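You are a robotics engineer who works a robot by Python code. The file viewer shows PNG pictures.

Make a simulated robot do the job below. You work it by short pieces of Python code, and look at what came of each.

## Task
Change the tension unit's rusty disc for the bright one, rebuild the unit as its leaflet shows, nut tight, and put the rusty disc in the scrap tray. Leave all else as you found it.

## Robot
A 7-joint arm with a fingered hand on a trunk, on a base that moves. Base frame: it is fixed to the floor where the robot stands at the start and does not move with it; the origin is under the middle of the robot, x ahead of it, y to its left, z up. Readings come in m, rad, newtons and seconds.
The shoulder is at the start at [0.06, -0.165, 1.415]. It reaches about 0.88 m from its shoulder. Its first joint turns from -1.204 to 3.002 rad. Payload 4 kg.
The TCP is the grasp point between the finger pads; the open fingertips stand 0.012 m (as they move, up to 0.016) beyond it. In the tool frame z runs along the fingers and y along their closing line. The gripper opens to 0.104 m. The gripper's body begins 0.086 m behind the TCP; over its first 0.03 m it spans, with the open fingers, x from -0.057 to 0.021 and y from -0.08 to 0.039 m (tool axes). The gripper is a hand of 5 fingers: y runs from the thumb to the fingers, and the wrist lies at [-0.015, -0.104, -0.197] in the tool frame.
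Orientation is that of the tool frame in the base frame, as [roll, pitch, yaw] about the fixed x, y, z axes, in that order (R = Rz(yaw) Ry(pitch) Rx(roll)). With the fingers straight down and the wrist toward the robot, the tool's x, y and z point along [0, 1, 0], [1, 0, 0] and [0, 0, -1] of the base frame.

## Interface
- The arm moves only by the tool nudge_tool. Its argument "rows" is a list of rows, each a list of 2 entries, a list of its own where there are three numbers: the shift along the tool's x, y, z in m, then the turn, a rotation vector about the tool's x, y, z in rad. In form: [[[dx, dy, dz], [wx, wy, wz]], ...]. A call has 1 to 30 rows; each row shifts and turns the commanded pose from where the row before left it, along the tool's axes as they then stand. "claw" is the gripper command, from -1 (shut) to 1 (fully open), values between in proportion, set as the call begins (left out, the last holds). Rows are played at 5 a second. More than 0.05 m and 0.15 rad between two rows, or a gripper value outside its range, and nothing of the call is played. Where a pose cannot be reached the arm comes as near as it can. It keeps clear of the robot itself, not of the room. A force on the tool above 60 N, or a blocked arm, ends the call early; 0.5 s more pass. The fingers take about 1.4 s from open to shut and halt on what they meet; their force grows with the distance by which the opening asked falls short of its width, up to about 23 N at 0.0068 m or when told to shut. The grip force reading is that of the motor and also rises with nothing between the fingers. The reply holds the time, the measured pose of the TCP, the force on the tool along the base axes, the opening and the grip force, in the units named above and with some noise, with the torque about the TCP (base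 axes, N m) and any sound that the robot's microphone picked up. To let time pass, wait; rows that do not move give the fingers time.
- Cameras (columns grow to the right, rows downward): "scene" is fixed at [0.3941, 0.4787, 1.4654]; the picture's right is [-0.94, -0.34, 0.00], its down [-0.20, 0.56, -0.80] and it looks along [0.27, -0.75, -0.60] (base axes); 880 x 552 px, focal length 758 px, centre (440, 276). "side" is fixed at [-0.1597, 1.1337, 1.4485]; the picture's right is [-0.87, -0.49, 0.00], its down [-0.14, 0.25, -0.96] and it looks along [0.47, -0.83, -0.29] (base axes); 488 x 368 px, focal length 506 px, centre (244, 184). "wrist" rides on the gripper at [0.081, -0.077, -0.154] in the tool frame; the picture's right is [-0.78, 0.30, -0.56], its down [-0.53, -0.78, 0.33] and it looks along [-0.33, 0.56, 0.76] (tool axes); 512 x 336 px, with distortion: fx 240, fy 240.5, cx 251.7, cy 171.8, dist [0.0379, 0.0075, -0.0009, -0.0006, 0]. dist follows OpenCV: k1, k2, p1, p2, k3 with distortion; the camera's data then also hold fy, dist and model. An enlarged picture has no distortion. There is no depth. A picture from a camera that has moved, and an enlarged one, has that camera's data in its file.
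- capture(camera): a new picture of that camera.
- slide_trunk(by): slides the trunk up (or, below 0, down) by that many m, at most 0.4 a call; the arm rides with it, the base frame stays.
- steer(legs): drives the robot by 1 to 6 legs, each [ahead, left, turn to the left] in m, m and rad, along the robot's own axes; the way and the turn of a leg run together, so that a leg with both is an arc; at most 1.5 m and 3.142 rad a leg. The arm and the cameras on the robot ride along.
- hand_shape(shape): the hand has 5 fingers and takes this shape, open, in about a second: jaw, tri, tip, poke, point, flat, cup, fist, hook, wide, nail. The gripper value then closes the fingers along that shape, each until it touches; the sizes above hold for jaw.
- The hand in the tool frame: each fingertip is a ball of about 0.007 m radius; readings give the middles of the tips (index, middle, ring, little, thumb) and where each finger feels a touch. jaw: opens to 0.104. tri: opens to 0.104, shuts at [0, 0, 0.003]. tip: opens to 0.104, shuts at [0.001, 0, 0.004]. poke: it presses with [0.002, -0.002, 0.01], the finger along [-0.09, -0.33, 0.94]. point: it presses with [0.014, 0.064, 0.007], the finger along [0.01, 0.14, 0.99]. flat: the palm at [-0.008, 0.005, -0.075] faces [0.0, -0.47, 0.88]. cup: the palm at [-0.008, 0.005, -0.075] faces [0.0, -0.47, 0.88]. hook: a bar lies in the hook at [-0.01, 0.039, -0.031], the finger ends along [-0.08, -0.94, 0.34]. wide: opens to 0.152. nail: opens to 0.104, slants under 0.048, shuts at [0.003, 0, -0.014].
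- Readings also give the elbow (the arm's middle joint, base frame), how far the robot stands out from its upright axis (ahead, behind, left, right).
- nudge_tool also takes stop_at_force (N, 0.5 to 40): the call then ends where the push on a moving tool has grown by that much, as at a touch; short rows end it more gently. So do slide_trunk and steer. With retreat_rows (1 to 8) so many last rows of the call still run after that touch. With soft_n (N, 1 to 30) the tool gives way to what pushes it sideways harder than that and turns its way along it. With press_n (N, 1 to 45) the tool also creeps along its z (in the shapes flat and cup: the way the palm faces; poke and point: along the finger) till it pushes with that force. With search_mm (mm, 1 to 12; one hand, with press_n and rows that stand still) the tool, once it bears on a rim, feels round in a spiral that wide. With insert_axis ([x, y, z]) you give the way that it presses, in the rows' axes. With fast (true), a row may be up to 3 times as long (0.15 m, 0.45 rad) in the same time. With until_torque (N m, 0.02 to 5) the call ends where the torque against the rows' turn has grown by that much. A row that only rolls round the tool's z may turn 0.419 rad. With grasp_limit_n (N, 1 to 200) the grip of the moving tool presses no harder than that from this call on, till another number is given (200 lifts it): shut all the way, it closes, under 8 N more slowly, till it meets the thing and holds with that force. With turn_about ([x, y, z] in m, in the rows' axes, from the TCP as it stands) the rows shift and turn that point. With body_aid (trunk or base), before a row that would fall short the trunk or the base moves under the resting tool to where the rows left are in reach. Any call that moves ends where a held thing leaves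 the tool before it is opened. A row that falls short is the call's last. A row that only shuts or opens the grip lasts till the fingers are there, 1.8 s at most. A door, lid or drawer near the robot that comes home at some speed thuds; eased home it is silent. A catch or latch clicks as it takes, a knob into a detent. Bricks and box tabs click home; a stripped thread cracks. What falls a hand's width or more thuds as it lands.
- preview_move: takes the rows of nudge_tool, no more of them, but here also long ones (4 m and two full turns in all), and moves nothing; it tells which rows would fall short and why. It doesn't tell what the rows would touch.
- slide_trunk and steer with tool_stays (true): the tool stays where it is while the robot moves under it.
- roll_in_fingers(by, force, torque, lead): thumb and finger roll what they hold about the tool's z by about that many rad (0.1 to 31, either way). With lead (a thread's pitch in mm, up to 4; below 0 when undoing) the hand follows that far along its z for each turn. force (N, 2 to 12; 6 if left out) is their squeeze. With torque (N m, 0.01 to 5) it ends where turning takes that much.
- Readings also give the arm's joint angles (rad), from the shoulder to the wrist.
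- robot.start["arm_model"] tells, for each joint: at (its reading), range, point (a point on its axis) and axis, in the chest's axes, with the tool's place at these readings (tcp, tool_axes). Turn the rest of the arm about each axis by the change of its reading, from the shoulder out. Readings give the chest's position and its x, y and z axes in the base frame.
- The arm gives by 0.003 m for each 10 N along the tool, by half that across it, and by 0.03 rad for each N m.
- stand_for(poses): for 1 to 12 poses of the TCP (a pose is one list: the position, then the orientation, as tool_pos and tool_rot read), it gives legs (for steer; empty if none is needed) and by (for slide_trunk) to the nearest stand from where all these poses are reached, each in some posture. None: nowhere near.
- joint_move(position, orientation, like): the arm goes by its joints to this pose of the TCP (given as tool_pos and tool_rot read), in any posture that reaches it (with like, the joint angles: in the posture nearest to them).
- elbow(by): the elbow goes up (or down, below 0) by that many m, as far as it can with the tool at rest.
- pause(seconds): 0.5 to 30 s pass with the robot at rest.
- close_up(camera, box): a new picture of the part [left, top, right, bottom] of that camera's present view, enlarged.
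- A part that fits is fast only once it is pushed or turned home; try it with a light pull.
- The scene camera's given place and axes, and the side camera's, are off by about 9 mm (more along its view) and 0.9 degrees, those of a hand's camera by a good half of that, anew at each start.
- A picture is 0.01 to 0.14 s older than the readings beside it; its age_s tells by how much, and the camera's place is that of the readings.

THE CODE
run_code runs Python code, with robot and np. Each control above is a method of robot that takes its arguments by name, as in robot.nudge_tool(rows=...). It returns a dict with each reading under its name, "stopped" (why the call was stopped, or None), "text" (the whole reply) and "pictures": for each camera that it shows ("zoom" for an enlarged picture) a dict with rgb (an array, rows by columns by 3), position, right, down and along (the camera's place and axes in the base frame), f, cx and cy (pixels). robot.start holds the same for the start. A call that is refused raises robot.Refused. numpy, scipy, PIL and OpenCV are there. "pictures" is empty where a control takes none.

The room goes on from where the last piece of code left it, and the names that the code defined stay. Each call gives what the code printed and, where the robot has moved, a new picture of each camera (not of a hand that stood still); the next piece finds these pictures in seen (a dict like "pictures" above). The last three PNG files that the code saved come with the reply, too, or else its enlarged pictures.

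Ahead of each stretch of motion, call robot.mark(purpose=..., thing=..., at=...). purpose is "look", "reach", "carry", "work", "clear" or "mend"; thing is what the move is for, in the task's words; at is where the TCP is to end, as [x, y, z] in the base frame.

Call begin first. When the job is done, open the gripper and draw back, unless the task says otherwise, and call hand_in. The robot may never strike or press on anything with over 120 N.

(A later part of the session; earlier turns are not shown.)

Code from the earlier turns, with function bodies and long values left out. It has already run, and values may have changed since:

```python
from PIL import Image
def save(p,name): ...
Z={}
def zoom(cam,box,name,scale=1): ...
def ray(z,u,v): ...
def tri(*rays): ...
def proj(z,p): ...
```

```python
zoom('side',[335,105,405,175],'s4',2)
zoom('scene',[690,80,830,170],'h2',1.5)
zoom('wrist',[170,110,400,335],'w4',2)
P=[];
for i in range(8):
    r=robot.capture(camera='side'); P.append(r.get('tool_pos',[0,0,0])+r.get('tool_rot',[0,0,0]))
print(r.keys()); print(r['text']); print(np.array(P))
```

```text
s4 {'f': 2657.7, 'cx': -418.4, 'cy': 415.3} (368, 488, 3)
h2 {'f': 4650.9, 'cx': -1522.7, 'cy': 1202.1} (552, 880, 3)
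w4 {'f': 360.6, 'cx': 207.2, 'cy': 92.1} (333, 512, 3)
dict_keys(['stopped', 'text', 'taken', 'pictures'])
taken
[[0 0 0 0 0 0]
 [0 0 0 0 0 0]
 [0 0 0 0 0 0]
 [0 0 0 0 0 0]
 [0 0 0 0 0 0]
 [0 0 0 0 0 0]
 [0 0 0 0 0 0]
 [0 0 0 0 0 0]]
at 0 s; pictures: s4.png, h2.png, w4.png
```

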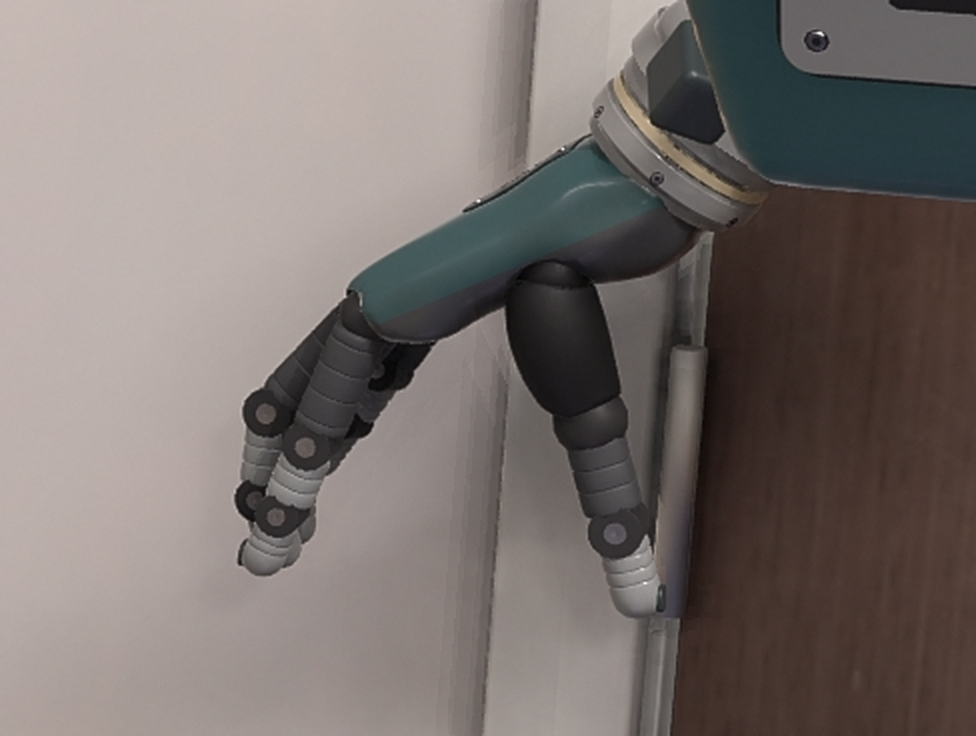

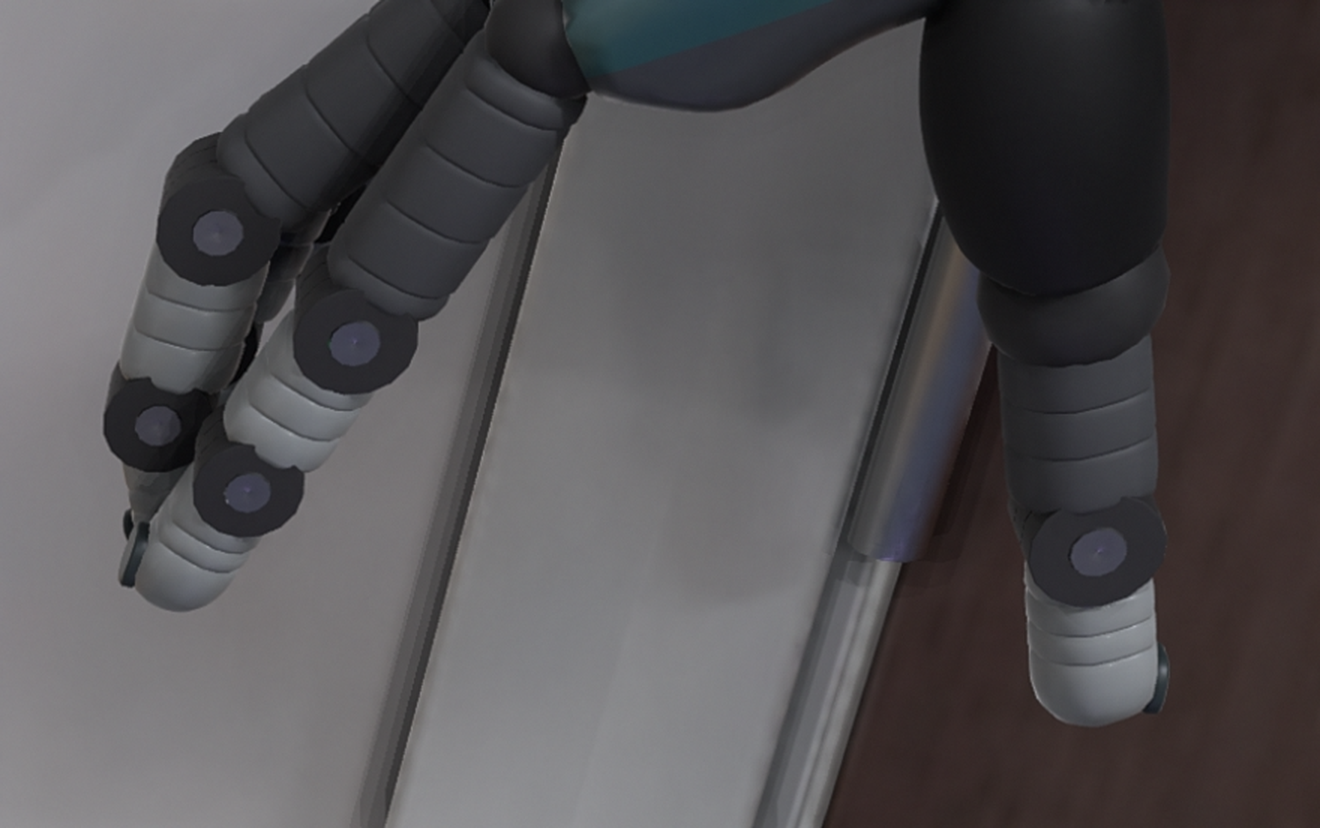

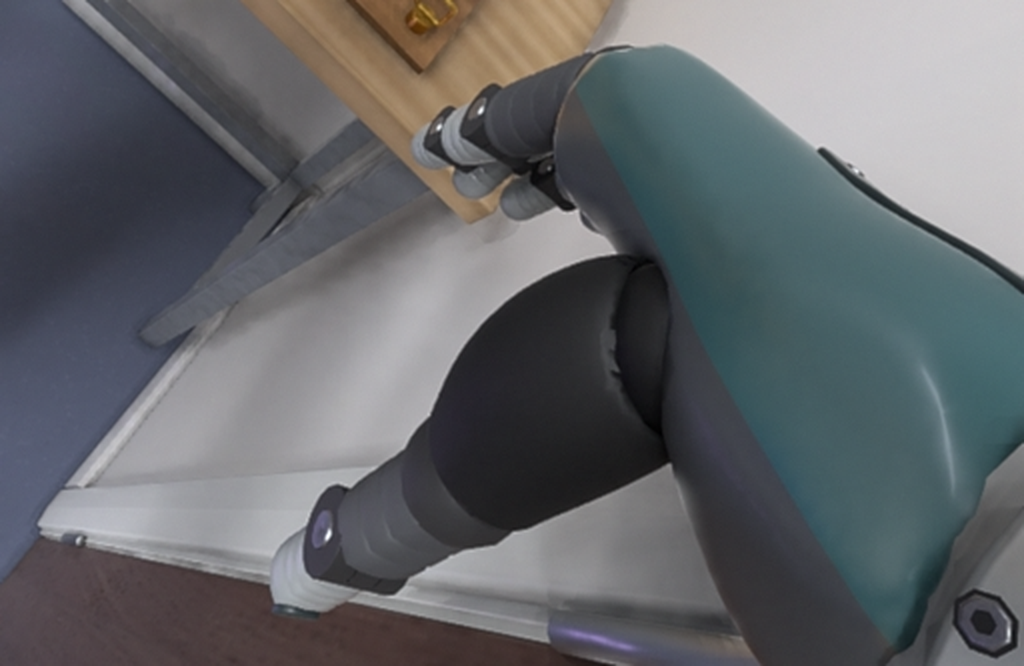

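```python
from scipy.spatial.transform import Rotation as Rot
from scipy.optimize import least_squares
def Rof(rpy): return Rot.from_euler('xyz',rpy).as_matrix()
def camR(z):
    M=np.array([z['right'],z['down'],z['along']],float).T
    U,_,Vt=np.linalg.svd(M); return U@Vt
CAM={'u1':'scene','u2':'side','d1':'scene','s2':'side','c2':'scene','c3':'scene','s3':'side','w3':'wrist','s4':'side','h2':'scene','w4':'wrist'}
OBS=[] # (zoomname, point, u, v, sigma px)
def ob(zn,sc,pts,sig=1.0):
    for k,(u,v) in pts.items(): OBS.append((zn,k,u/sc,v/sc,sig))
ob('s2',2,dict(p1=(165,418),p2=(282,375),p3=(393,336),p4=(501,298),p5=(603,262),p6=(703,227),ss1=(130,494),ss2=(729,240),us=(772,371),sc1=(51,478),sc2=(131,510),uc1=(647,342),uc2=(772,388),uc3=(944,319),ub2=(773,437),ub3=(944,371),nut=(792,144)))
ob('c2',1.5,dict(p1=(288,608),p2=(419,492),p3=(541,385),p4=(654,286),p5=(759,194),p6=(857,107),ss1=(263,733),ss2=(876,88),us=(1016,402),sc1=(154,697),sc2=(271,763),uc1=(848,355),uc2=(1026,428),uc3=(1184,263),ub2=(1027,480),ub3=(1184,307),nut=(1007,128)))
L=dict(rod=((515,42),(445,180),(1117,23)),red=((701,344),(629,507),(871,493)),teal=((639,395),(550,533),(776,387)),wb=((575,476),(470,590),(659,301)),bb1=((696,515),(575,619),(585,358)),wm=((759,460),(657,590),(687,474)),wn=((824,558),(686,649),(498,425)),bl=((883,498),(766,619),(611,546)),bb2=((817,404),(735,561),(790,581)),bs=((739,613),(602,705),(463,396)),bn=((649,724),(463,731),(194,97)),bf=((638,626),(483,678),(385,197)),tf=((407,200),(408,447),(1146,538)),k1=((234,514),(135,595),(609,33)),k2=((445,389),(371,536),(810,297)))
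for k,(a,b,c) in L.items():
    ob('c3',1.5,{k:a},0.8);ob('s3',2.5,{k:b},0.7);ob('w3',2.5,{k:c},0.7)
ob('c3',1.5,dict(tn=(1194,424)),1.5);ob('s3',2.5,dict(tn=(1147,632)),1.5)
S0=robot.start; R0=Rof(S0['tool_rot']); P0=np.array(S0['tool_pos'])
KNOWN={'i0':(P0+R0@np.array(S0['fingertips'][0]),0.0012),'t0':(P0+R0@np.array(S0['fingertips'][4]),0.0015)}
ob('h2',1.5,dict(i0=(184,561),t0=(1092,672)),3);ob('s4',2,dict(i0=(263,553),t0=(633,592)),1.5);ob('w4',2,dict(i0=(434,148),t0=(303,580)),2)
LEVEL=[['p1','p2','p3','p4','p5','p6'],['ss1','ss2'],['sc1','sc2'],['uc1','uc2','uc3'],['ub2','ub3','tf','tn'],['wm','wn','bl'],['bn','bf'],['k1','k2']]
VERT=[('uc2','ub2'),('uc3','ub3')]
CORR={c:np.zeros(6) for c in('scene','side','wrist')}
def cpose(z,cam,c=None):
    c=CORR[cam] if c is None else c
    Rc=camR(z); return np.array(z['position'])+Rc@c[:3], Rc@Rot.from_rotvec(c[3:]).as_matrix()
def cproj(zn,p,c=None):
    z=Z[zn]; o,Rc=cpose(z,CAM[zn],c); q=(np.asarray(p)-o)@Rc
    return np.stack([z['cx']+z['f']*q[...,0]/q[...,2], z['cy']+z['f']*q[...,1]/q[...,2]],-1)
def cray(zn,u,v):
    z=Z[zn]; o,Rc=cpose(z,CAM[zn]); d=Rc@np.array([(u-z['cx'])/z['f'],(v-z['cy'])/z['f'],1]); return o,d/np.linalg.norm(d)
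def onz(zn,u,v,h):
    o,d=cray(zn,u,v); return o+d*(h-o[2])/d[2]
PT={}
def bundle(verbose=True):
    names=sorted({o[1] for o in OBS}); cams=['scene','side','wrist']
    for n in names:
        if n not in PT: PT[n]=KNOWN[n][0].copy() if n in KNOWN else tri(*[cray(o[0],o[2],o[3]) for o in OBS if o[1]==n])[0]
    x0=np.concatenate([CORR[c] for c in cams]+[PT[n] for n in names]); ix={n:18+3*i for i,n in enumerate(names)}
    zns=sorted({o[0] for o in OBS}); grp={zn:[o for o in OBS if o[0]==zn] for zn in zns}
    def res(x):
        r=[]; pt=lambda n:x[ix[n]:ix[n]+3]
        for zn in zns:
            j=cams.index(CAM[zn]); g=grp[zn]
            r.append(((cproj(zn,np.array([pt(o[1]) for o in g]),x[6*j:6*j+6])-np.array([o[2:4] for o in g]))/np.array([o[4] for o in g])[:,None]).ravel())
        for j,c in enumerate(cams):
            s=0.6 if c=='wrist' else 1
            r.append(x[6*j:6*j+6]/(s*np.array([.005,.005,.009,.01,.01,.01])))
        for n,(p,s) in KNOWN.items():
            if n in ix: r.append((pt(n)-p)/s)
        for g in LEVEL:
            zs=np.array([pt(n)[2] for n in g if n in ix]); r.append((zs-zs.mean())/0.0004)
        for a,b in VERT: r.append((pt(a)-pt(b))[:2]/0.0004)
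        return np.concatenate(r)
    s=least_squares(res,x0,loss='soft_l1',x_scale=0.01); x=s.x
    for j,c in enumerate(cams): CORR[c]=x[6*j:6*j+6].copy()
    for n in names: PT[n]=x[ix[n]:ix[n]+3].copy()
    cov=np.linalg.inv(s.jac.T@s.jac)
    if verbose:
        print('cost',s.cost,len(s.fun)); print(CORR)
        for o in OBS:
            e=cproj(o[0],PT[o[1]])-o[2:4]
            if np.linalg.norm(e)>2*o[4]: print('  big',o[:2],e)
    return {n:np.sqrt(np.diag(cov)[ix[n]:ix[n]+3]) for n in names}
sd=bundle()
for n in ['nut','p1','p2','p3','p4','p5','p6','uc1','uc2','uc3','ub2','ub3','tf','tn','sc1','sc2','rod','bn']: print(n,PT[n],sd[n])
```

```text
cost 12.04416870641494 226
{'scene': array([-0.0008,  0.0008,  0.0055,  0.0135,  0.0127, -0.0012]), 'side': array([ 0.0003,  0.001 , -0.0026, -0.0026, -0.0063, -0.0015]), 'wrist': array([ 0.0034, -0.0016,  0.0029,  0.0038,  0.0039,  0.0001])}
nut [ 0.6756 -0.1079  0.9321] [0.0023 0.0031 0.0024]
p1 [0.8011 0.0548 0.87  ] [0.0031 0.0034 0.0027]
p2 [0.7919 0.0098 0.8701] [0.003  0.0033 0.0026]
p3 [ 0.7825 -0.035   0.87  ] [0.0029 0.0032 0.0026]
p4 [ 0.773  -0.0799  0.87  ] [0.0028 0.0031 0.0026]
p5 [ 0.7636 -0.1247  0.87  ] [0.0028 0.003  0.0026]
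p6 [ 0.7543 -0.1701  0.87  ] [0.0027 0.003  0.0026]
uc1 [ 0.7113 -0.0749  0.8681] [0.0026 0.0029 0.0023]
uc2 [ 0.655  -0.0644  0.8681] [0.0023 0.0028 0.0023]
uc3 [ 0.6391 -0.1406  0.868 ] [0.0021 0.0027 0.0023]
ub2 [ 0.6551 -0.0642  0.8501] [0.0023 0.0028 0.0023]
ub3 [ 0.6392 -0.1407  0.8503] [0.0022 0.0027 0.0023]
tf [ 0.8951 -0.6912  0.8501] [0.004  0.0045 0.0024]
tn [ 0.4988 -0.6055  0.8501] [0.0019 0.0039 0.0024]
sc1 [0.8273 0.0785 0.853 ] [0.0033 0.0035 0.003 ]
sc2 [0.7885 0.0863 0.8531] [0.0031 0.0035 0.0029]
rod [ 0.7605 -0.4863  1.0305] [0.0026 0.0025 0.002 ]
bn [ 0.6367 -0.283   0.8801] [0.0021 0.0023 0.0019]
at 0 s; pictures: none, as the robot has not moved
```

```python
import cv2
def circ(c,r,n=72,axis=None):
    t=np.linspace(0,2*np.pi,n); q=r*np.stack([np.cos(t),np.sin(t),0*t],1)
    if axis is not None: q=Rot.align_vectors([axis],[[0,0,1]])[0].apply(q)
    return np.asarray(c)+q
def overlay(zn,circles=(),pts=(),scale=2,crop=None,name=None,gamma=0.8):
    im=np.asarray(Z[zn]['rgb']).astype(np.float32)/255; im=(255*im**gamma).astype(np.uint8)
    im=cv2.resize(im,None,fx=scale,fy=scale,interpolation=cv2.INTER_CUBIC)
    cols=[(255,0,0),(0,255,0),(0,128,255),(255,255,0),(255,0,255),(0,255,255)]
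    for i,cc in enumerate(circles):
        q=cproj(zn,circ(*cc))*scale
        for p in q: cv2.circle(im,(int(p[0]*16),int(p[1]*16)),12,cols[i%6],-1,cv2.LINE_AA,4)
    for i,p in enumerate(pts):
        q=cproj(zn,p)*scale; cv2.drawMarker(im,(int(round(q[0])),int(round(q[1]))),cols[i%6],cv2.MARKER_CROSS,14,1)
    if crop: im=im[int(crop[1]*scale):int(crop[3]*scale),int(crop[0]*scale):int(crop[2]*scale)]
    Image.fromarray(im).save((name or 'ov_'+zn)+'.png'); return im
def rz_from(zn,ax,ul,ur,vfront):
    # radius from left/right extremes, height from front-most (lowest) point of the circle
    def f(x):
        q=cproj(zn,circ([ax[0],ax[1],x[1]],x[0],360)); return [q[:,0].max()-q[:,0].min()-(ur-ul), q[:,1].max()-vfront]
    return least_squares(f,[0.01,0.9],x_scale=0.001).x
AX=PT['nut'][:2].copy()
for nm,a in dict(nut_top=(349,514,137),nut_bot=(351,517,211),washer_top=(367,514,299),washer_bot=(368,514,320),disc_up_top=(341,544,349),disc_up_b=(341,544,354),rusty_b=(343,546,388),boss_top=(375,521,407),boss_bot=(377,523,469),spring_bot=(378,500,284),hole=(406,455,102)).items():
    print(nm,rz_from('u1',AX,*a))
overlay('u1',[([*AX,0.9321],0.011)],scale=3,crop=(300,20,600,490),gamma=0.6)
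zoom('side',[201,202,223,226],'u3',2.5);CAM['u3']='side'
```

```text
nut_top [0.0114 0.9324]
nut_bot [0.0116 0.9192]
washer_top [0.0104 0.9019]
washer_bot [0.0104 0.8979]
disc_up_top [0.0144 0.8961]
disc_up_b [0.0144 0.8952]
rusty_b [0.0145 0.8888]
boss_top [0.0105 0.8815]
boss_bot [0.0106 0.8696]
spring_bot [0.0086 0.9031]
hole [0.0034 0.9319]
u3 {'f': 7751.5, 'cx': 734.7, 'cy': -276.0} (368, 488, 3)
at 0 s; pictures: ov_u1.png, u3.png
```

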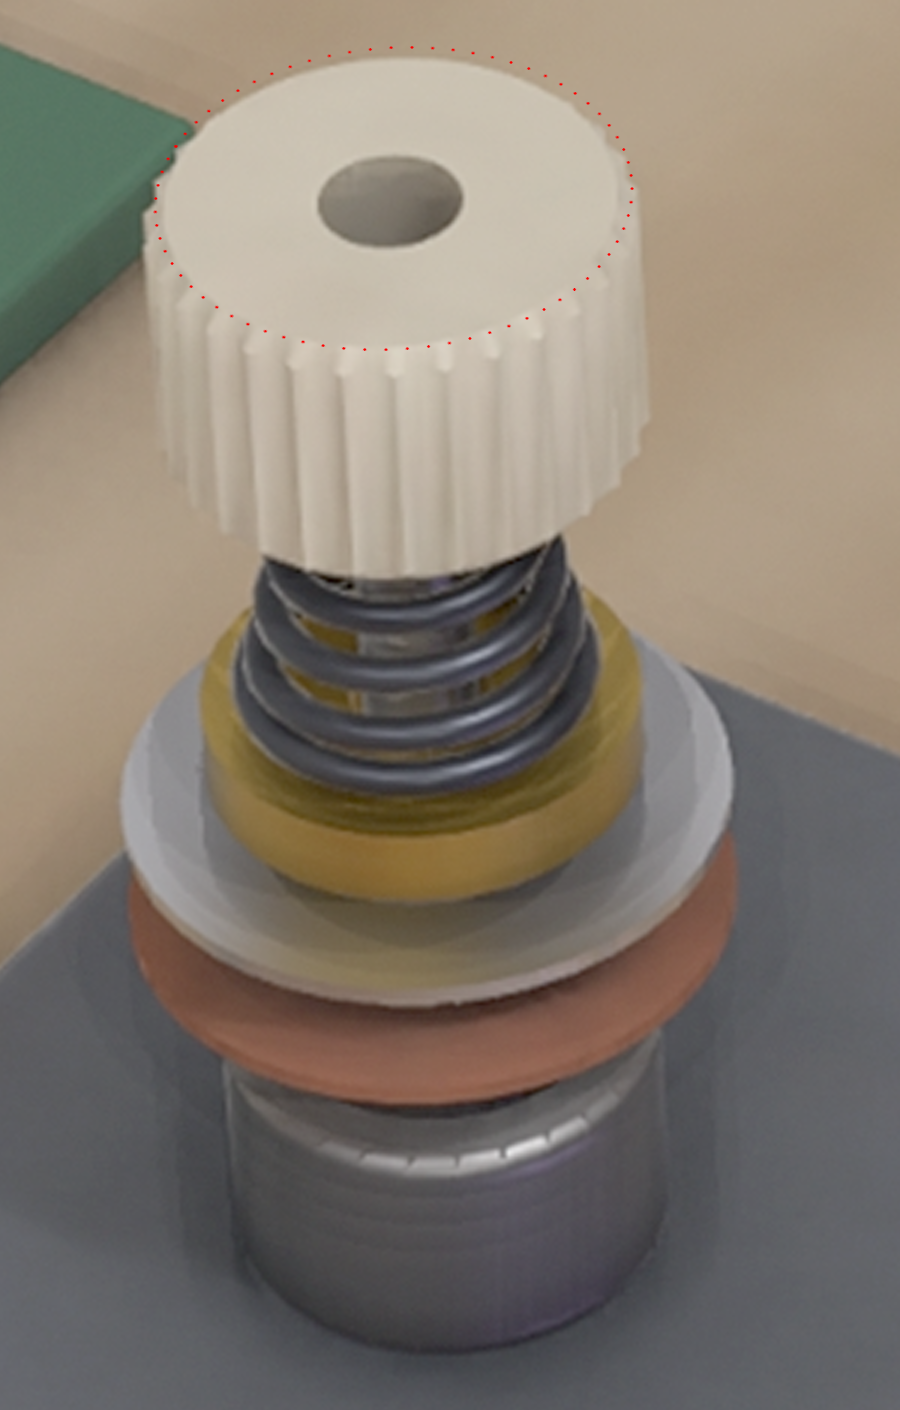

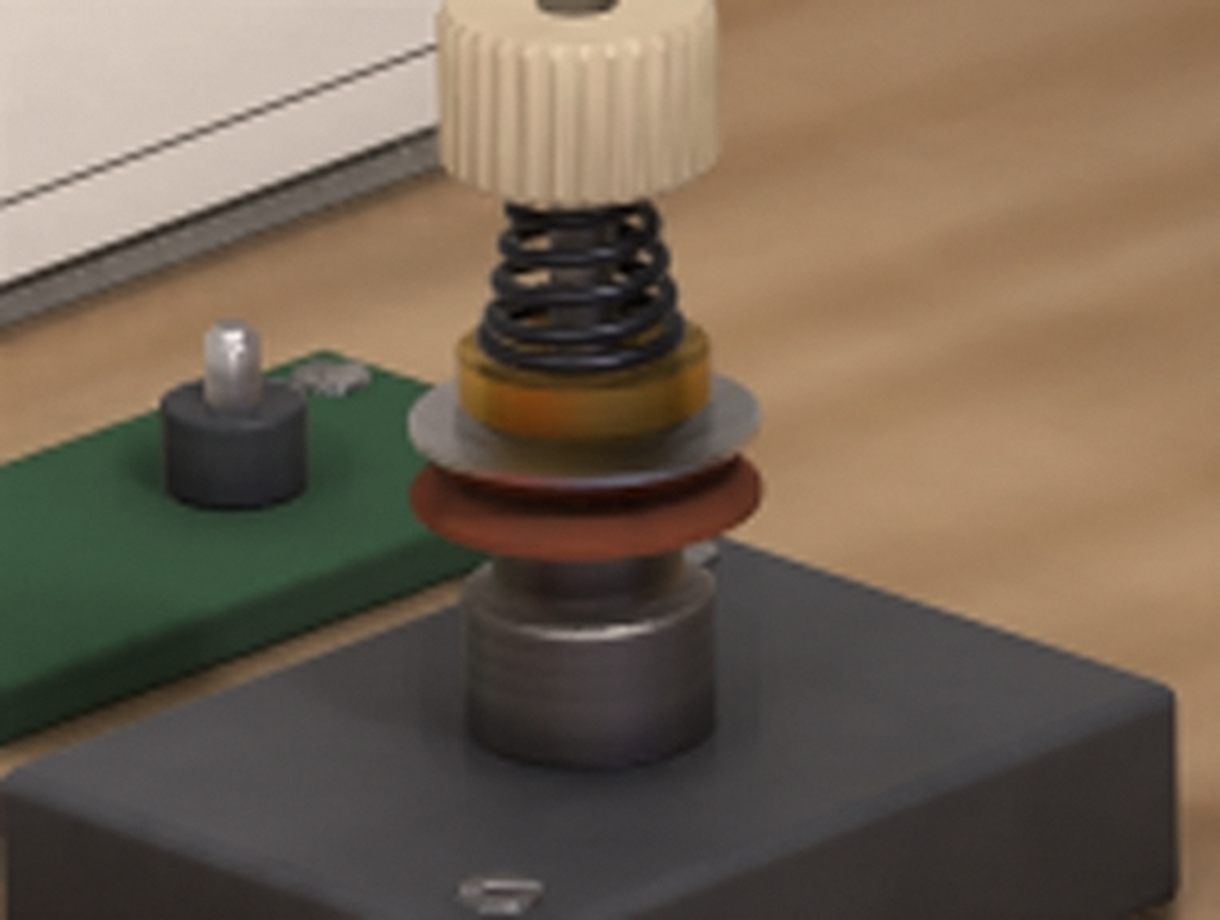

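```python
for nm,a in dict(nut_top=(437,717,47),nut_bot=(440,720,208),washer_top=(457,711,392),washer_bot=(458,712,441),disc_up_top=(408,761,481),disc_up_b=(408,761,488),rusty_b=(411,762,561),boss_top=(464,716,632),boss_bot=(467,718,768),spring_bot=(476,686,373)).items():
    print(nm,rz_from('u3',AX,*[x/2.5 for x in a]))
for nm,a in dict(pb_top=(161,307,425),pb_bot=(163,308,507),pin_bot=(205,262,412)).items():
    print(nm,rz_from('u3',PT['p6'],*[x/2.5 for x in a]))
for nm,a in dict(pb_top=(109,191,106),pb_bot=(111,193,143),pin_bot=(133,164,89)).items():
    print(nm,rz_from('u1',PT['p6'],*a))
print('bright',rz_from('d1',PT['p1'],291,613,357),rz_from('d1',PT['p1'],291,613,351), rz_from('d1',PT['p1'],408,485,237))
# tray
for uv in [(750,420),(965,512),(730,778),(500,660)]: print('tray',onz('c2',uv[0]/1.5,uv[1]/1.5,0.866))
print(tri(cray('c2',730/1.5,776/1.5),cray('s2',478/2,514/2)))
# leaflet
Z['s0']=robot.start['pictures']['scene'];CAM['s0']='scene';Z['sd0']=robot.start['pictures']['side'];CAM['sd0']='side'
print('leaf bottom', onz('s0',103,485,0.85), onz('s0',347,273,0.85),'top',tri(cray('s0',235,67),cray('sd0',181,126)))
print('edge',onz('s0',597,200,.85),onz('s0',290,552,.85))
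AM=robot.start['arm_model']
def fk(q):
    R=np.eye(3);t=np.zeros(3);pts=[]
    for i in range(7):
        a=np.array(AM['axis'][i]);a/=np.linalg.norm(a);p=np.array(AM['point'][i])
        pts.append(R@p+t)
        Ri=Rot.from_rotvec(a*(q[i]-AM['at'][i])).as_matrix()
        t=R@(p-Ri@p)+t;R=R@Ri
    return R@np.array(AM['tcp'])+t, R@np.array(AM['tool_axes']).T, pts
print(fk(AM['at']))
def down(yaw): return Rof([np.pi,0,np.pi/2+yaw])
def rpy(R): return Rot.from_matrix(R).as_euler('xyz').tolist()
for yaw in (-0.2,0,0.3):
  poses=[[*AX,0.93]+rpy(down(yaw)),[*AX,0.97]+rpy(down(yaw)),[*PT['p1'][:2],0.86]+rpy(down(yaw)),[*PT['p6'][:2],0.86]+rpy(down(yaw)),[*PT['p1'][:2],0.96]+rpy(down(yaw)),[0.7,0.02,0.87]+rpy(down(yaw))]
  print(yaw,robot.stand_for(poses=[[float(x) for x in p] for p in poses])['text'])
```

```text
nut_top [0.0114 0.9322]
nut_bot [0.0114 0.9184]
washer_top [0.0104 0.9021]
washer_bot [0.0104 0.8978]
disc_up_top [0.0145 0.8959]
disc_up_b [0.0145 0.8953]
rusty_b [0.0144 0.8889]
boss_top [0.0104 0.8812]
boss_bot [0.0103 0.8693]
spring_bot [0.0086 0.9031]
pb_top [0.0063 0.8633]
pb_bot [0.0063 0.8557]
pin_bot [0.0025 0.8631]
pb_top [0.0064 0.8632]
pb_bot [0.0064 0.8557]
pin_bot [0.0024 0.8634]
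bright [0.0145 0.8632] [0.0145 0.864 ] [0.0035 0.867 ]
tray [ 0.7262 -0.0454  0.866 ]
tray [ 0.6588 -0.0341  0.866 ]
tray [0.6761 0.0624 0.866 ]
tray [0.7457 0.049  0.866 ]
(array([0.6754, 0.0627, 0.8675]), [0.0003709842003669954, 0.00037098420036702027])
leaf bottom [0.8647 0.1246 0.85  ] [ 0.7883 -0.2832  0.85  ] top (array([ 0.9258, -0.297 ,  1.1191]), [0.0005602770572166558, 0.0005602770572170389])
edge [ 0.4975 -0.5988  0.85  ] [0.6547 0.1302 0.85  ]
(array([ 0.3003, -0.4668, -0.372 ]), array([[ 0.0001,  1.    ,  0.0004],
       [ 1.    , -0.0001, -0.0059],
       [-0.0059,  0.0004, -1.    ]]), [array([ 0.0598, -0.0901,  0.0002]), array([ 0.0598, -0.1601,  0.0005]), array([ 0.0194, -0.2031, -0.0828]), array([-0.0608, -0.3175, -0.2765]), array([ 0.0204, -0.379 , -0.2538]), array([ 0.1958, -0.4806, -0.1747]), array([ 0.2289, -0.4809, -0.2186])])
-0.2 legs: [[0.15, 0.075, 0.0]]
by: -0.2
0 legs: [[0.15, 0.075, 0.0]]
by: -0.2
0.3 legs: [[0.15, 0.075, 0.0]]
by: -0.2
at 0 s; pictures: scene, wrist, side
```

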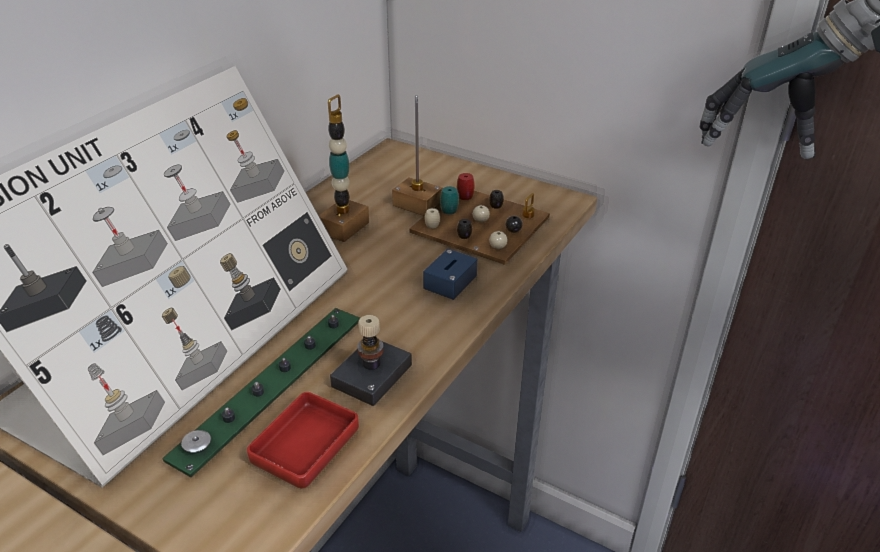

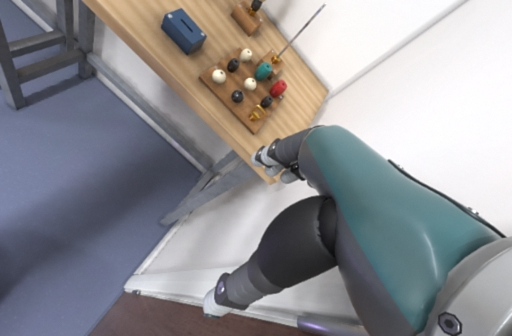

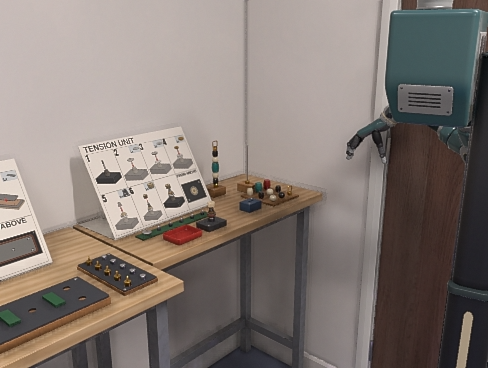

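```python
print('other table corner',onz('sd0',184,281,0.85),onz('sd0',157,267,0.85))
rng=np.array(AM['range'])
def ik(p,R,q0):
    mid=rng.mean(1);half=(rng[:,1]-rng[:,0])/2
    def f(q):
        pp,RR,_=fk(q); return np.r_[(pp-p)*100,Rot.from_matrix(RR@R.T).as_rotvec()*30,0.3*((q-mid)/half)**3,0.05*(q-q0)]
    s=least_squares(f,q0,bounds=(rng[:,0],rng[:,1])); return s.x,np.linalg.norm(s.fun[:6])
for base in [(0.15,0.075,-0.2),(0.2,0.1,0),(0.2,0.1,-0.1),(0.22,0.12,-0.05)]:
    ch=np.array([base[0],base[1]-0.005,1.4165+base[2]]); print(base)
    for nm,p in [('nut',[*AX,0.96]),('u',[*AX,0.89]),('p1',PT['p1']),('p6',PT['p6'])]:
        q,e=ik(np.array(p)-ch,down(-0.2),np.array(AM['at'])); pts=fk(q)[2]
        print('  ',nm,np.round(q,2),round(e,3),'elbow',np.round(pts[3]+ch,2),'reach',round(np.linalg.norm(pts[5]-np.array([0.06,-0.16,0])),3))
```

```text
other table corner [0.534  0.2302 0.85  ] [0.642 0.203 0.85 ]
(0.15, 0.075, -0.2)
   nut [ 0.97  0.97 -1.04  2.09  0.69 -1.5   1.18] 0.002 elbow [ 0.39 -0.36  1.11] reach 0.365
   u [ 0.59  0.83 -0.77  2.03  0.46 -1.47  1.04] 0.002 elbow [ 0.36 -0.33  1.03] reach 0.383
   p1 [ 0.88  0.27 -0.95  1.4   0.29 -1.43  1.02] 0.001 elbow [ 0.47 -0.16  1.02] reach 0.53
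   p6 [ 0.53  0.65 -0.47  1.68  0.42 -1.35  0.65] 0.001 elbow [ 0.36 -0.29  0.99] reach 0.47
(0.2, 0.1, 0)
   nut [-0.03  0.42 -0.21  1.94  0.08 -1.24  0.56] 0.001 elbow [ 0.27 -0.2   1.1 ] reach 0.406
   u [-0.06  0.36 -0.23  1.75  0.01 -1.03  0.56] 0.0 elbow [ 0.26 -0.18  1.1 ] reach 0.454
   p1 [ 0.49  0.17 -0.76  1.17 -0.08 -1.03  0.98] 0.001 elbow [ 0.43 -0.11  1.13] reach 0.572
   p6 [ 0.16  0.35 -0.15  1.39  0.16 -0.9   0.35] 0.0 elbow [ 0.33 -0.18  1.1 ] reach 0.532
(0.2, 0.1, -0.1)
   nut [ 0.25  0.83 -0.51  2.14  0.35 -1.43  0.94] 0.002 elbow [ 0.34 -0.31  1.09] reach 0.351
   u [ 0.    0.46 -0.23  2.01  0.12 -1.32  0.59] 0.001 elbow [ 0.28 -0.21  1.01] reach 0.388
   p1 [ 0.52  0.23 -0.72  1.46  0.01 -1.31  0.9 ] 0.001 elbow [ 0.44 -0.13  1.04] reach 0.518
   p6 [ 0.19  0.46 -0.15  1.67  0.24 -1.18  0.41] 0.001 elbow [ 0.34 -0.21  1.02] reach 0.472
(0.22, 0.12, -0.05)
   nut [-0.05  0.58 -0.2   2.1   0.2  -1.34  0.65] 0.002 elbow [ 0.29 -0.23  1.08] reach 0.362
   u [-0.12  0.42 -0.14  1.94  0.09 -1.16  0.52] 0.001 elbow [ 0.26 -0.18  1.06] reach 0.407
   p1 [ 0.4   0.23 -0.66  1.44 -0.06 -1.19  0.87] 0.001 elbow [ 0.43 -0.11  1.07] reach 0.523
   p6 [ 0.09  0.41 -0.08  1.59  0.23 -1.04  0.33] 0.0 elbow [ 0.33 -0.18  1.06] reach 0.49
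at 0 s; pictures: none, as the robot has not moved
```

```python
LOG=[]
def show(r,full=False):
    global LAST
    LAST=r; LOG.append({k:v for k,v in r.items() if k!='pictures'})
    print(r['text'])
    return r
robot.mark(purpose='reach',thing="tension unit's nut",at=[0.49,-0.383,1.04])
r=show(robot.steer(legs=[[0.19,0.09,0.0]]))
r=show(robot.hand_shape(shape='tip'))
```

```text
time_s: 2.2
tool_pos: [0.4897, -0.3836, 1.04]
tool_rot: [3.142, -0.001, 1.567]
force: [-1.0, -0.1, -0.3]
torque: [0.02, 0.0, 0.0]
opening: 0.1035
grasp_force: 0.0
shape: jaw
fingertips: [[0.0066, 0.0582, 0.003], [-0.0109, 0.0591, 0.0039], [-0.0281, 0.0594, -0.0001], [-0.0432, 0.0567, -0.0196], [0.0003, -0.0589, 0.0023]]
joint angles: [-0.452, 0.431, 0.895, 2.004, 0.977, -1.374, -0.499]
elbow: [0.1282, -0.2332, 1.1379]
trunk travel left (down, up): [-0.91, 0.0]
robot x, y, heading: [0.1904, 0.0864, -0.006]
stands out: [0.377, 0.24, 0.24, 0.539]
chest position: [0.1906, 0.0854, 1.4144]
chest axes: [[1.0, -0.0039, -0.0005], [0.0039, 1.0, 0.0032], [0.0005, -0.0032, 1.0]]
time_s: 3.1
tool_pos: [0.4893, -0.3841, 1.0401]
tool_rot: [3.142, -0.001, 1.566]
force: [-0.4, 0.1, -0.5]
torque: [-0.02, -0.03, -0.01]
opening: 0.103
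grasp_force: 0.1
shape: tip
fingertips: [[0.0009, 0.0576, 0.0032], [-0.0088, -0.0042, -0.0414], [-0.0245, -0.0083, -0.0504], [-0.0371, -0.0089, -0.0566], [0.0003, -0.0589, 0.0023]]
joint angles: [-0.452, 0.431, 0.897, 2.004, 0.979, -1.372, -0.499]
elbow: [0.1282, -0.2332, 1.1379]
trunk travel left (down, up): [-0.91, 0.0]
robot x, y, heading: [0.1907, 0.0865, -0.006]
stands out: [0.367, 0.24, 0.24, 0.54]
chest position: [0.1903, 0.0851, 1.4144]
chest axes: [[1.0, -0.0041, -0.0001], [0.0041, 1.0, 0.0034], [0.0001, -0.0034, 1.0]]
at 3 s; pictures: scene, wrist, side
```

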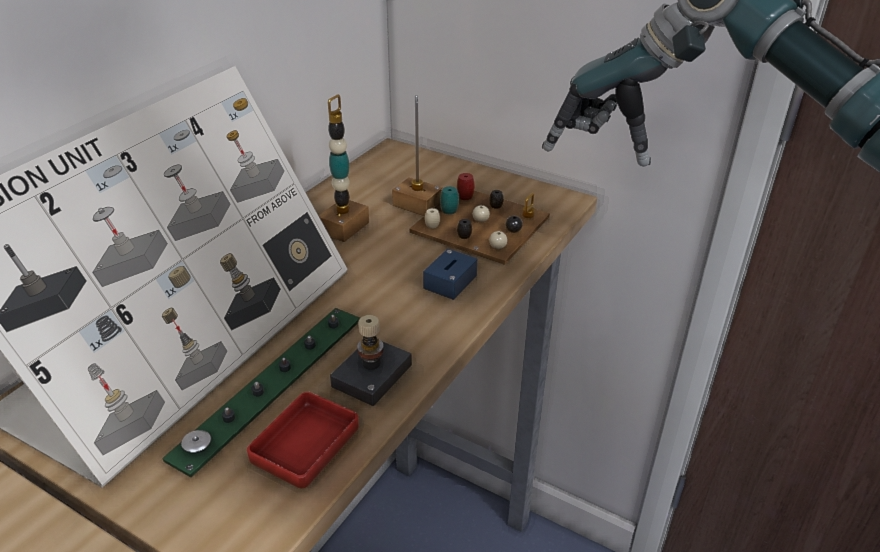

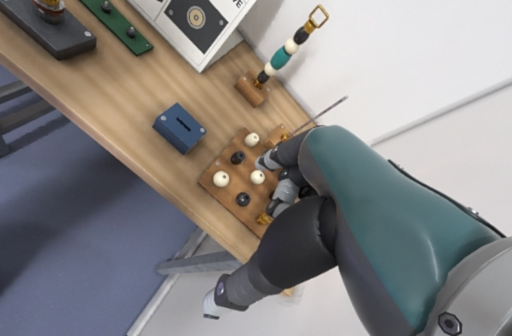

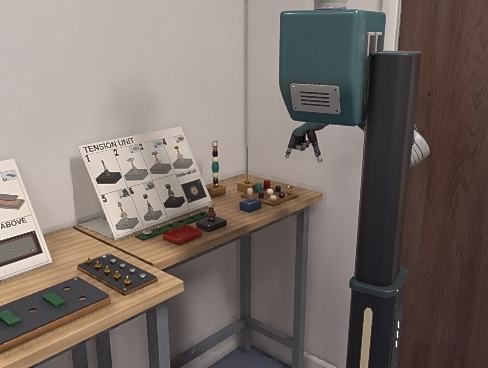

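```python
def zm(cam,box,name,scale=1):
    CAM[name]=cam; z=zoom(cam,[float(b) for b in box],name,scale); z['state']=LAST; return z
zm('scene',[530,75,670,175],'h3',1.5)
zm('side',[270,115,340,170],'s5',2)
zm('wrist',[0,0,300,220],'w5',3)
```

```text
h3 {'f': 4185.8, 'cx': -443.2, 'cy': 1109.5} (552, 880, 3)
s5 {'f': 3382.5, 'cx': -164.1, 'cy': 461.7} (368, 488, 3)
w5 {'f': 370.7, 'cx': 399.8, 'cy': 258.6} (333, 512, 3)
at 3 s; pictures: h3.png, s5.png, w5.png
```

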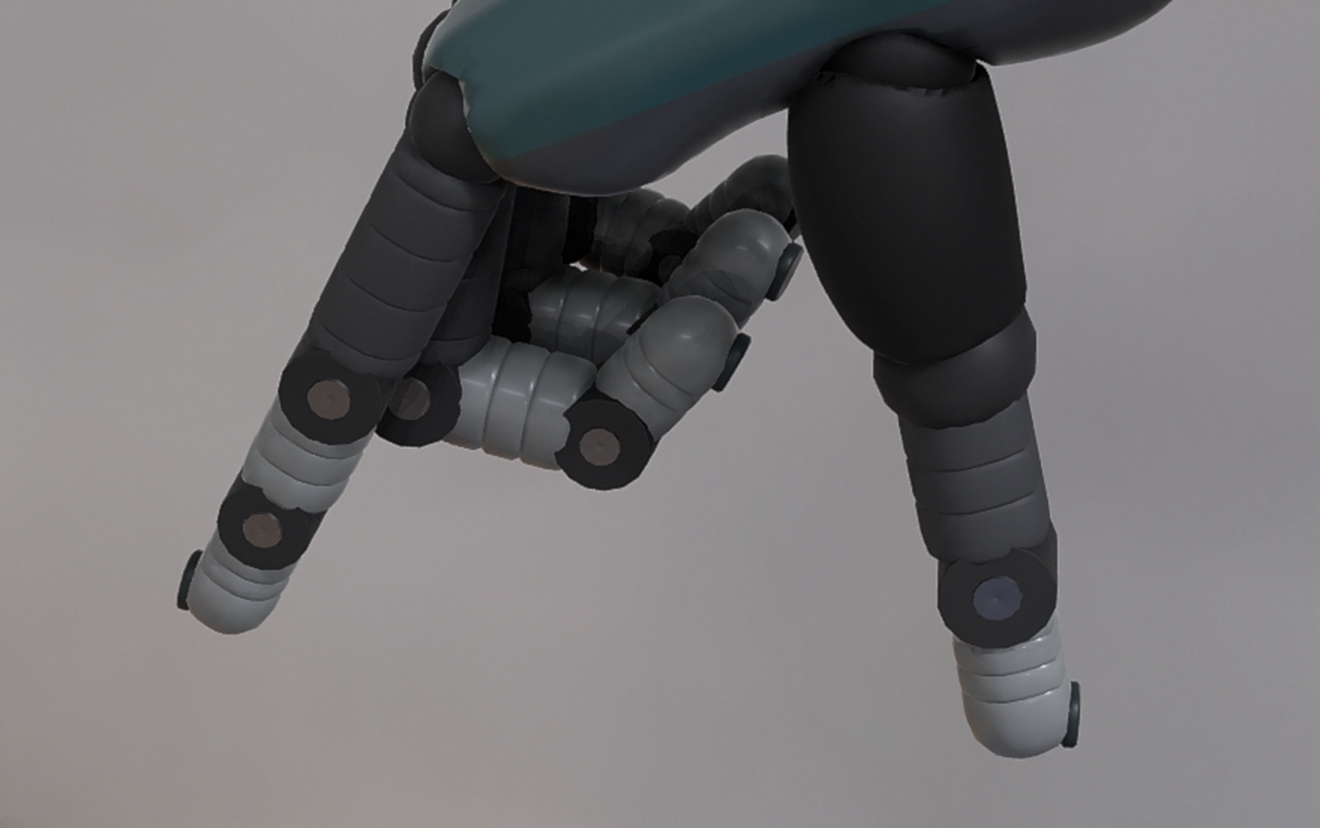

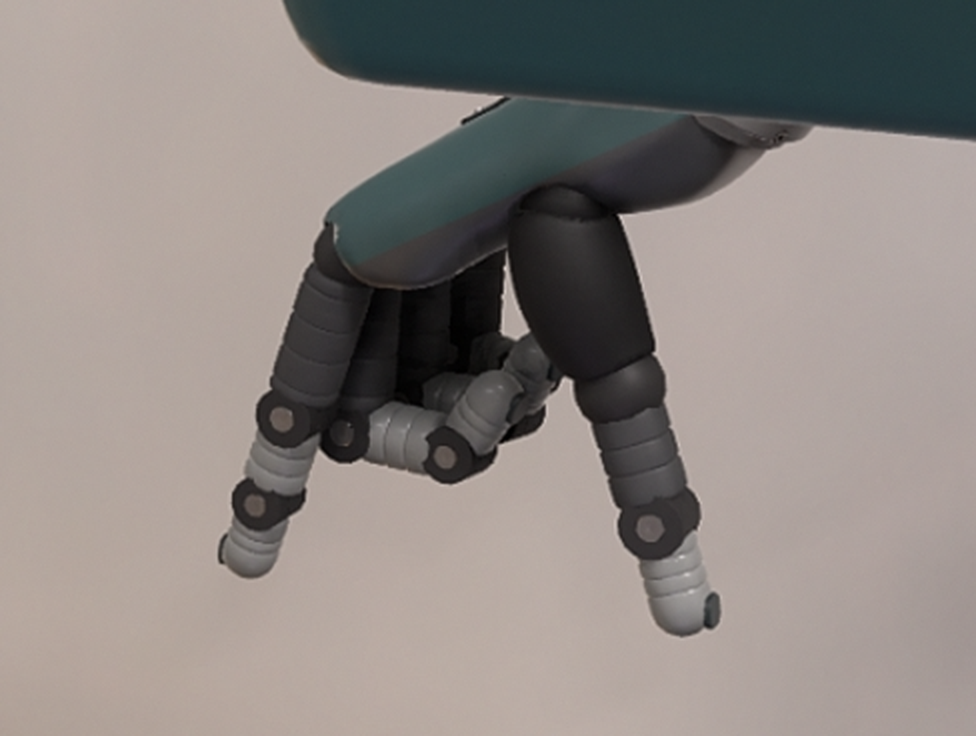

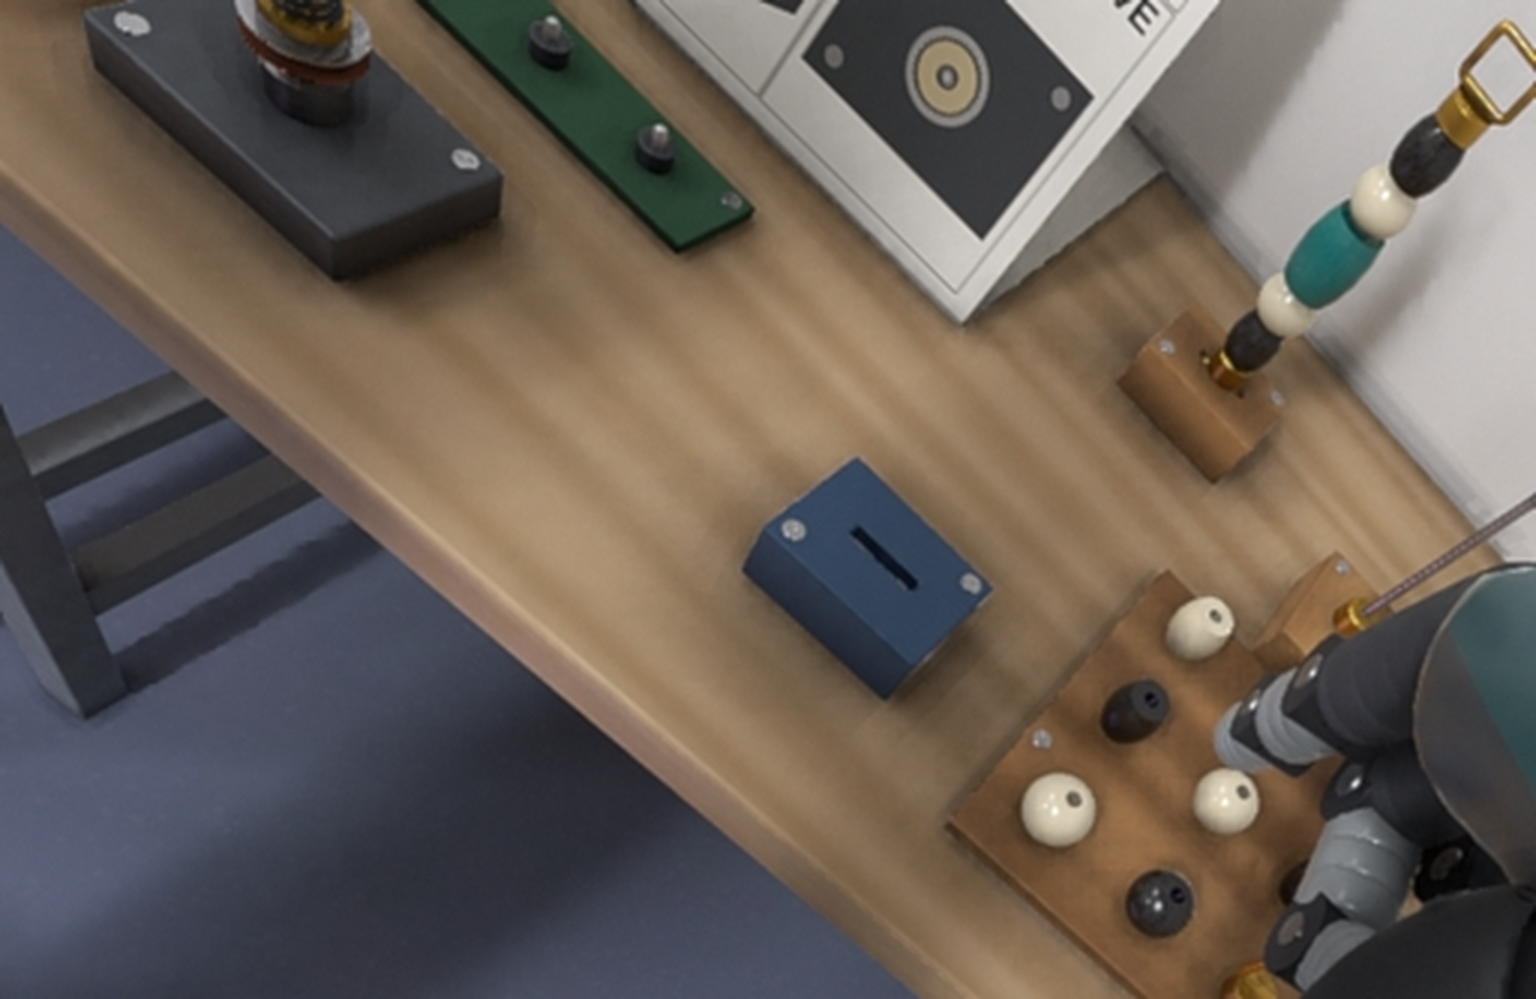

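```python
def tips(r):
    R=Rof(r['tool_rot']); return np.array(r['tool_pos'])+np.array(r['fingertips'])@R.T
T=tips(LAST); KNOWN['i1']=(T[0],0.001);KNOWN['t1']=(T[4],0.001);KNOWN['m1']=(T[1],0.001)
ob('h3',1.5,dict(i1=(234,588),t1=(1018,706),m1=(694,340)),2);ob('s5',2,dict(i1=(251,551),t1=(680,606),m1=(497,396)),1.2)
ob('w5',3,dict(us=(131,24),p5=(552,21),p6=(659,131),ss2=(731,200),uc3=(333,241),ub3=(338,281),bn=(793,529),bf=(970,582),bs=(1042,739),wn=(1074,799),wm=(1243,793),bl=(1178,894),bb1=(1151,699),wb=(1215,616),k1=(1166,346),k2=(1342,567)),0.8)
sd=bundle()
for n in ['nut','p1','p3','p6','ub2','tf','i1','t1']: print(n,PT[n],sd[n], KNOWN.get(n,[''])[0])
AX=PT['nut'][:2].copy()
from scipy.interpolate import CubicSpline
from scipy.spatial.transform import Slerp
def claw_for(w): return float(np.clip(2*w/0.104-1,-1,1))
def rows_from(poses,p0,R0):
    rows=[];p,R=np.array(p0,float),R0
    for pn,Rn in poses:
        rows.append([[float(x) for x in R.T@(np.array(pn)-p)],[float(x) for x in Rot.from_matrix(R.T@Rn).as_rotvec()]]); p,R=np.array(pn),Rn
    return rows
def path(way,Rend,p0,R0,step=0.035,rnd=0.015,nmin=2):
    # polyline with rounded corners, eased at both ends
    W=[np.array(p0,float)]+[np.array(w,float) for w in way]; pts=[W[0]]
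    for i in range(1,len(W)-1):
        a,b,c=W[i-1],W[i],W[i+1]; la,lc=np.linalg.norm(b-a),np.linalg.norm(c-b)
        rr=rnd[i-1] if hasattr(rnd,'__len__') else rnd
        s=b+(a-b)/la*min(rr,la/2); e=b+(c-b)/lc*min(rr,lc/2)
        pts+= [(1-t)**2*s+2*t*(1-t)*b+t*t*e for t in np.linspace(0,1,9)]
    pts.append(W[-1]); pts=np.array(pts); s=np.r_[0,np.cumsum(np.linalg.norm(np.diff(pts,axis=0),axis=1))]
    ang=Rot.from_matrix(R0.T@Rend).magnitude()
    n=int(max(nmin,np.ceil(1.5*s[-1]/step),np.ceil(1.5*ang/0.12))); t=np.arange(1,n+1)/n; u=3*t*t-2*t**3
    sl=Slerp([0,1],Rot.from_matrix([R0,Rend]))
    return [(np.array([np.interp(x*s[-1],s,pts[:,k]) for k in range(3)]),sl(min(x,1)).as_matrix()) for x in u]
RD=down(-0.2)
CMD=[np.array(LAST['tool_pos']),Rof(LAST['tool_rot'])]
def go(way,Rend=None,step=0.035,rnd=0.015,nmin=2,still=0,**kw):
    Rend=CMD[1] if Rend is None else Rend
    poses=path(way,Rend,CMD[0],CMD[1],step,rnd,nmin); poses+=[poses[-1]]*still
    r=show(robot.nudge_tool(rows=rows_from(poses,CMD[0],CMD[1]),**kw))
    CMD[0],CMD[1]=poses[-1]
    print('cmd',CMD[0],'meas-cmd mm',1000*(np.array(r['tool_pos'])-CMD[0]),'rot',Rot.from_matrix(Rof(r['tool_rot'])@CMD[1].T).as_rotvec(),'stopped',r['stopped'])
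    return r
tgt=[*AX,0.962]
poses=path([[AX[0]-0.01,AX[1]-0.02,1.0],tgt],RD,CMD[0],CMD[1],0.04,0.04)
print(robot.preview_move(rows=rows_from(poses,CMD[0],CMD[1]))['text'])
```

```text
cost 19.214518197774588 279
{'scene': array([-0.004 , -0.0003,  0.004 ,  0.0141,  0.0136,  0.0065]), 'side': array([-0.0077,  0.0019, -0.0061, -0.0013, -0.0025,  0.0035]), 'wrist': array([ 0.0018, -0.0015,  0.0019,  0.0024,  0.0091,  0.0072])}
nut [ 0.6794 -0.1095  0.9326] [0.0014 0.002  0.0018] 
p1 [0.8073 0.0525 0.8703] [0.0016 0.0016 0.0018] 
p3 [ 0.7879 -0.0375  0.8703] [0.0015 0.0016 0.0018] 
p6 [ 0.7586 -0.1726  0.8703] [0.0013 0.0015 0.0017] 
ub2 [ 0.6594 -0.0655  0.8503] [0.0011 0.0015 0.0016] 
tf [ 0.8976 -0.6972  0.8503] [0.0024 0.0029 0.0016] 
i1 [ 0.5469 -0.3837  1.0373] [0.0006 0.0009 0.0007] [ 0.5469 -0.3835  1.0369]
t1 [ 0.4304 -0.3834  1.0374] [0.0006 0.0009 0.0007] [ 0.4304 -0.3835  1.0378]
every row is in reach
fingertips at the last pose, as now bent (base frame): [[0.736, -0.119, 0.959], [0.673, -0.117, 1.004], [0.666, -0.132, 1.012], [0.663, -0.143, 1.018], [0.621, -0.097, 0.96]]
at 3 s; pictures: scene, wrist, side
```

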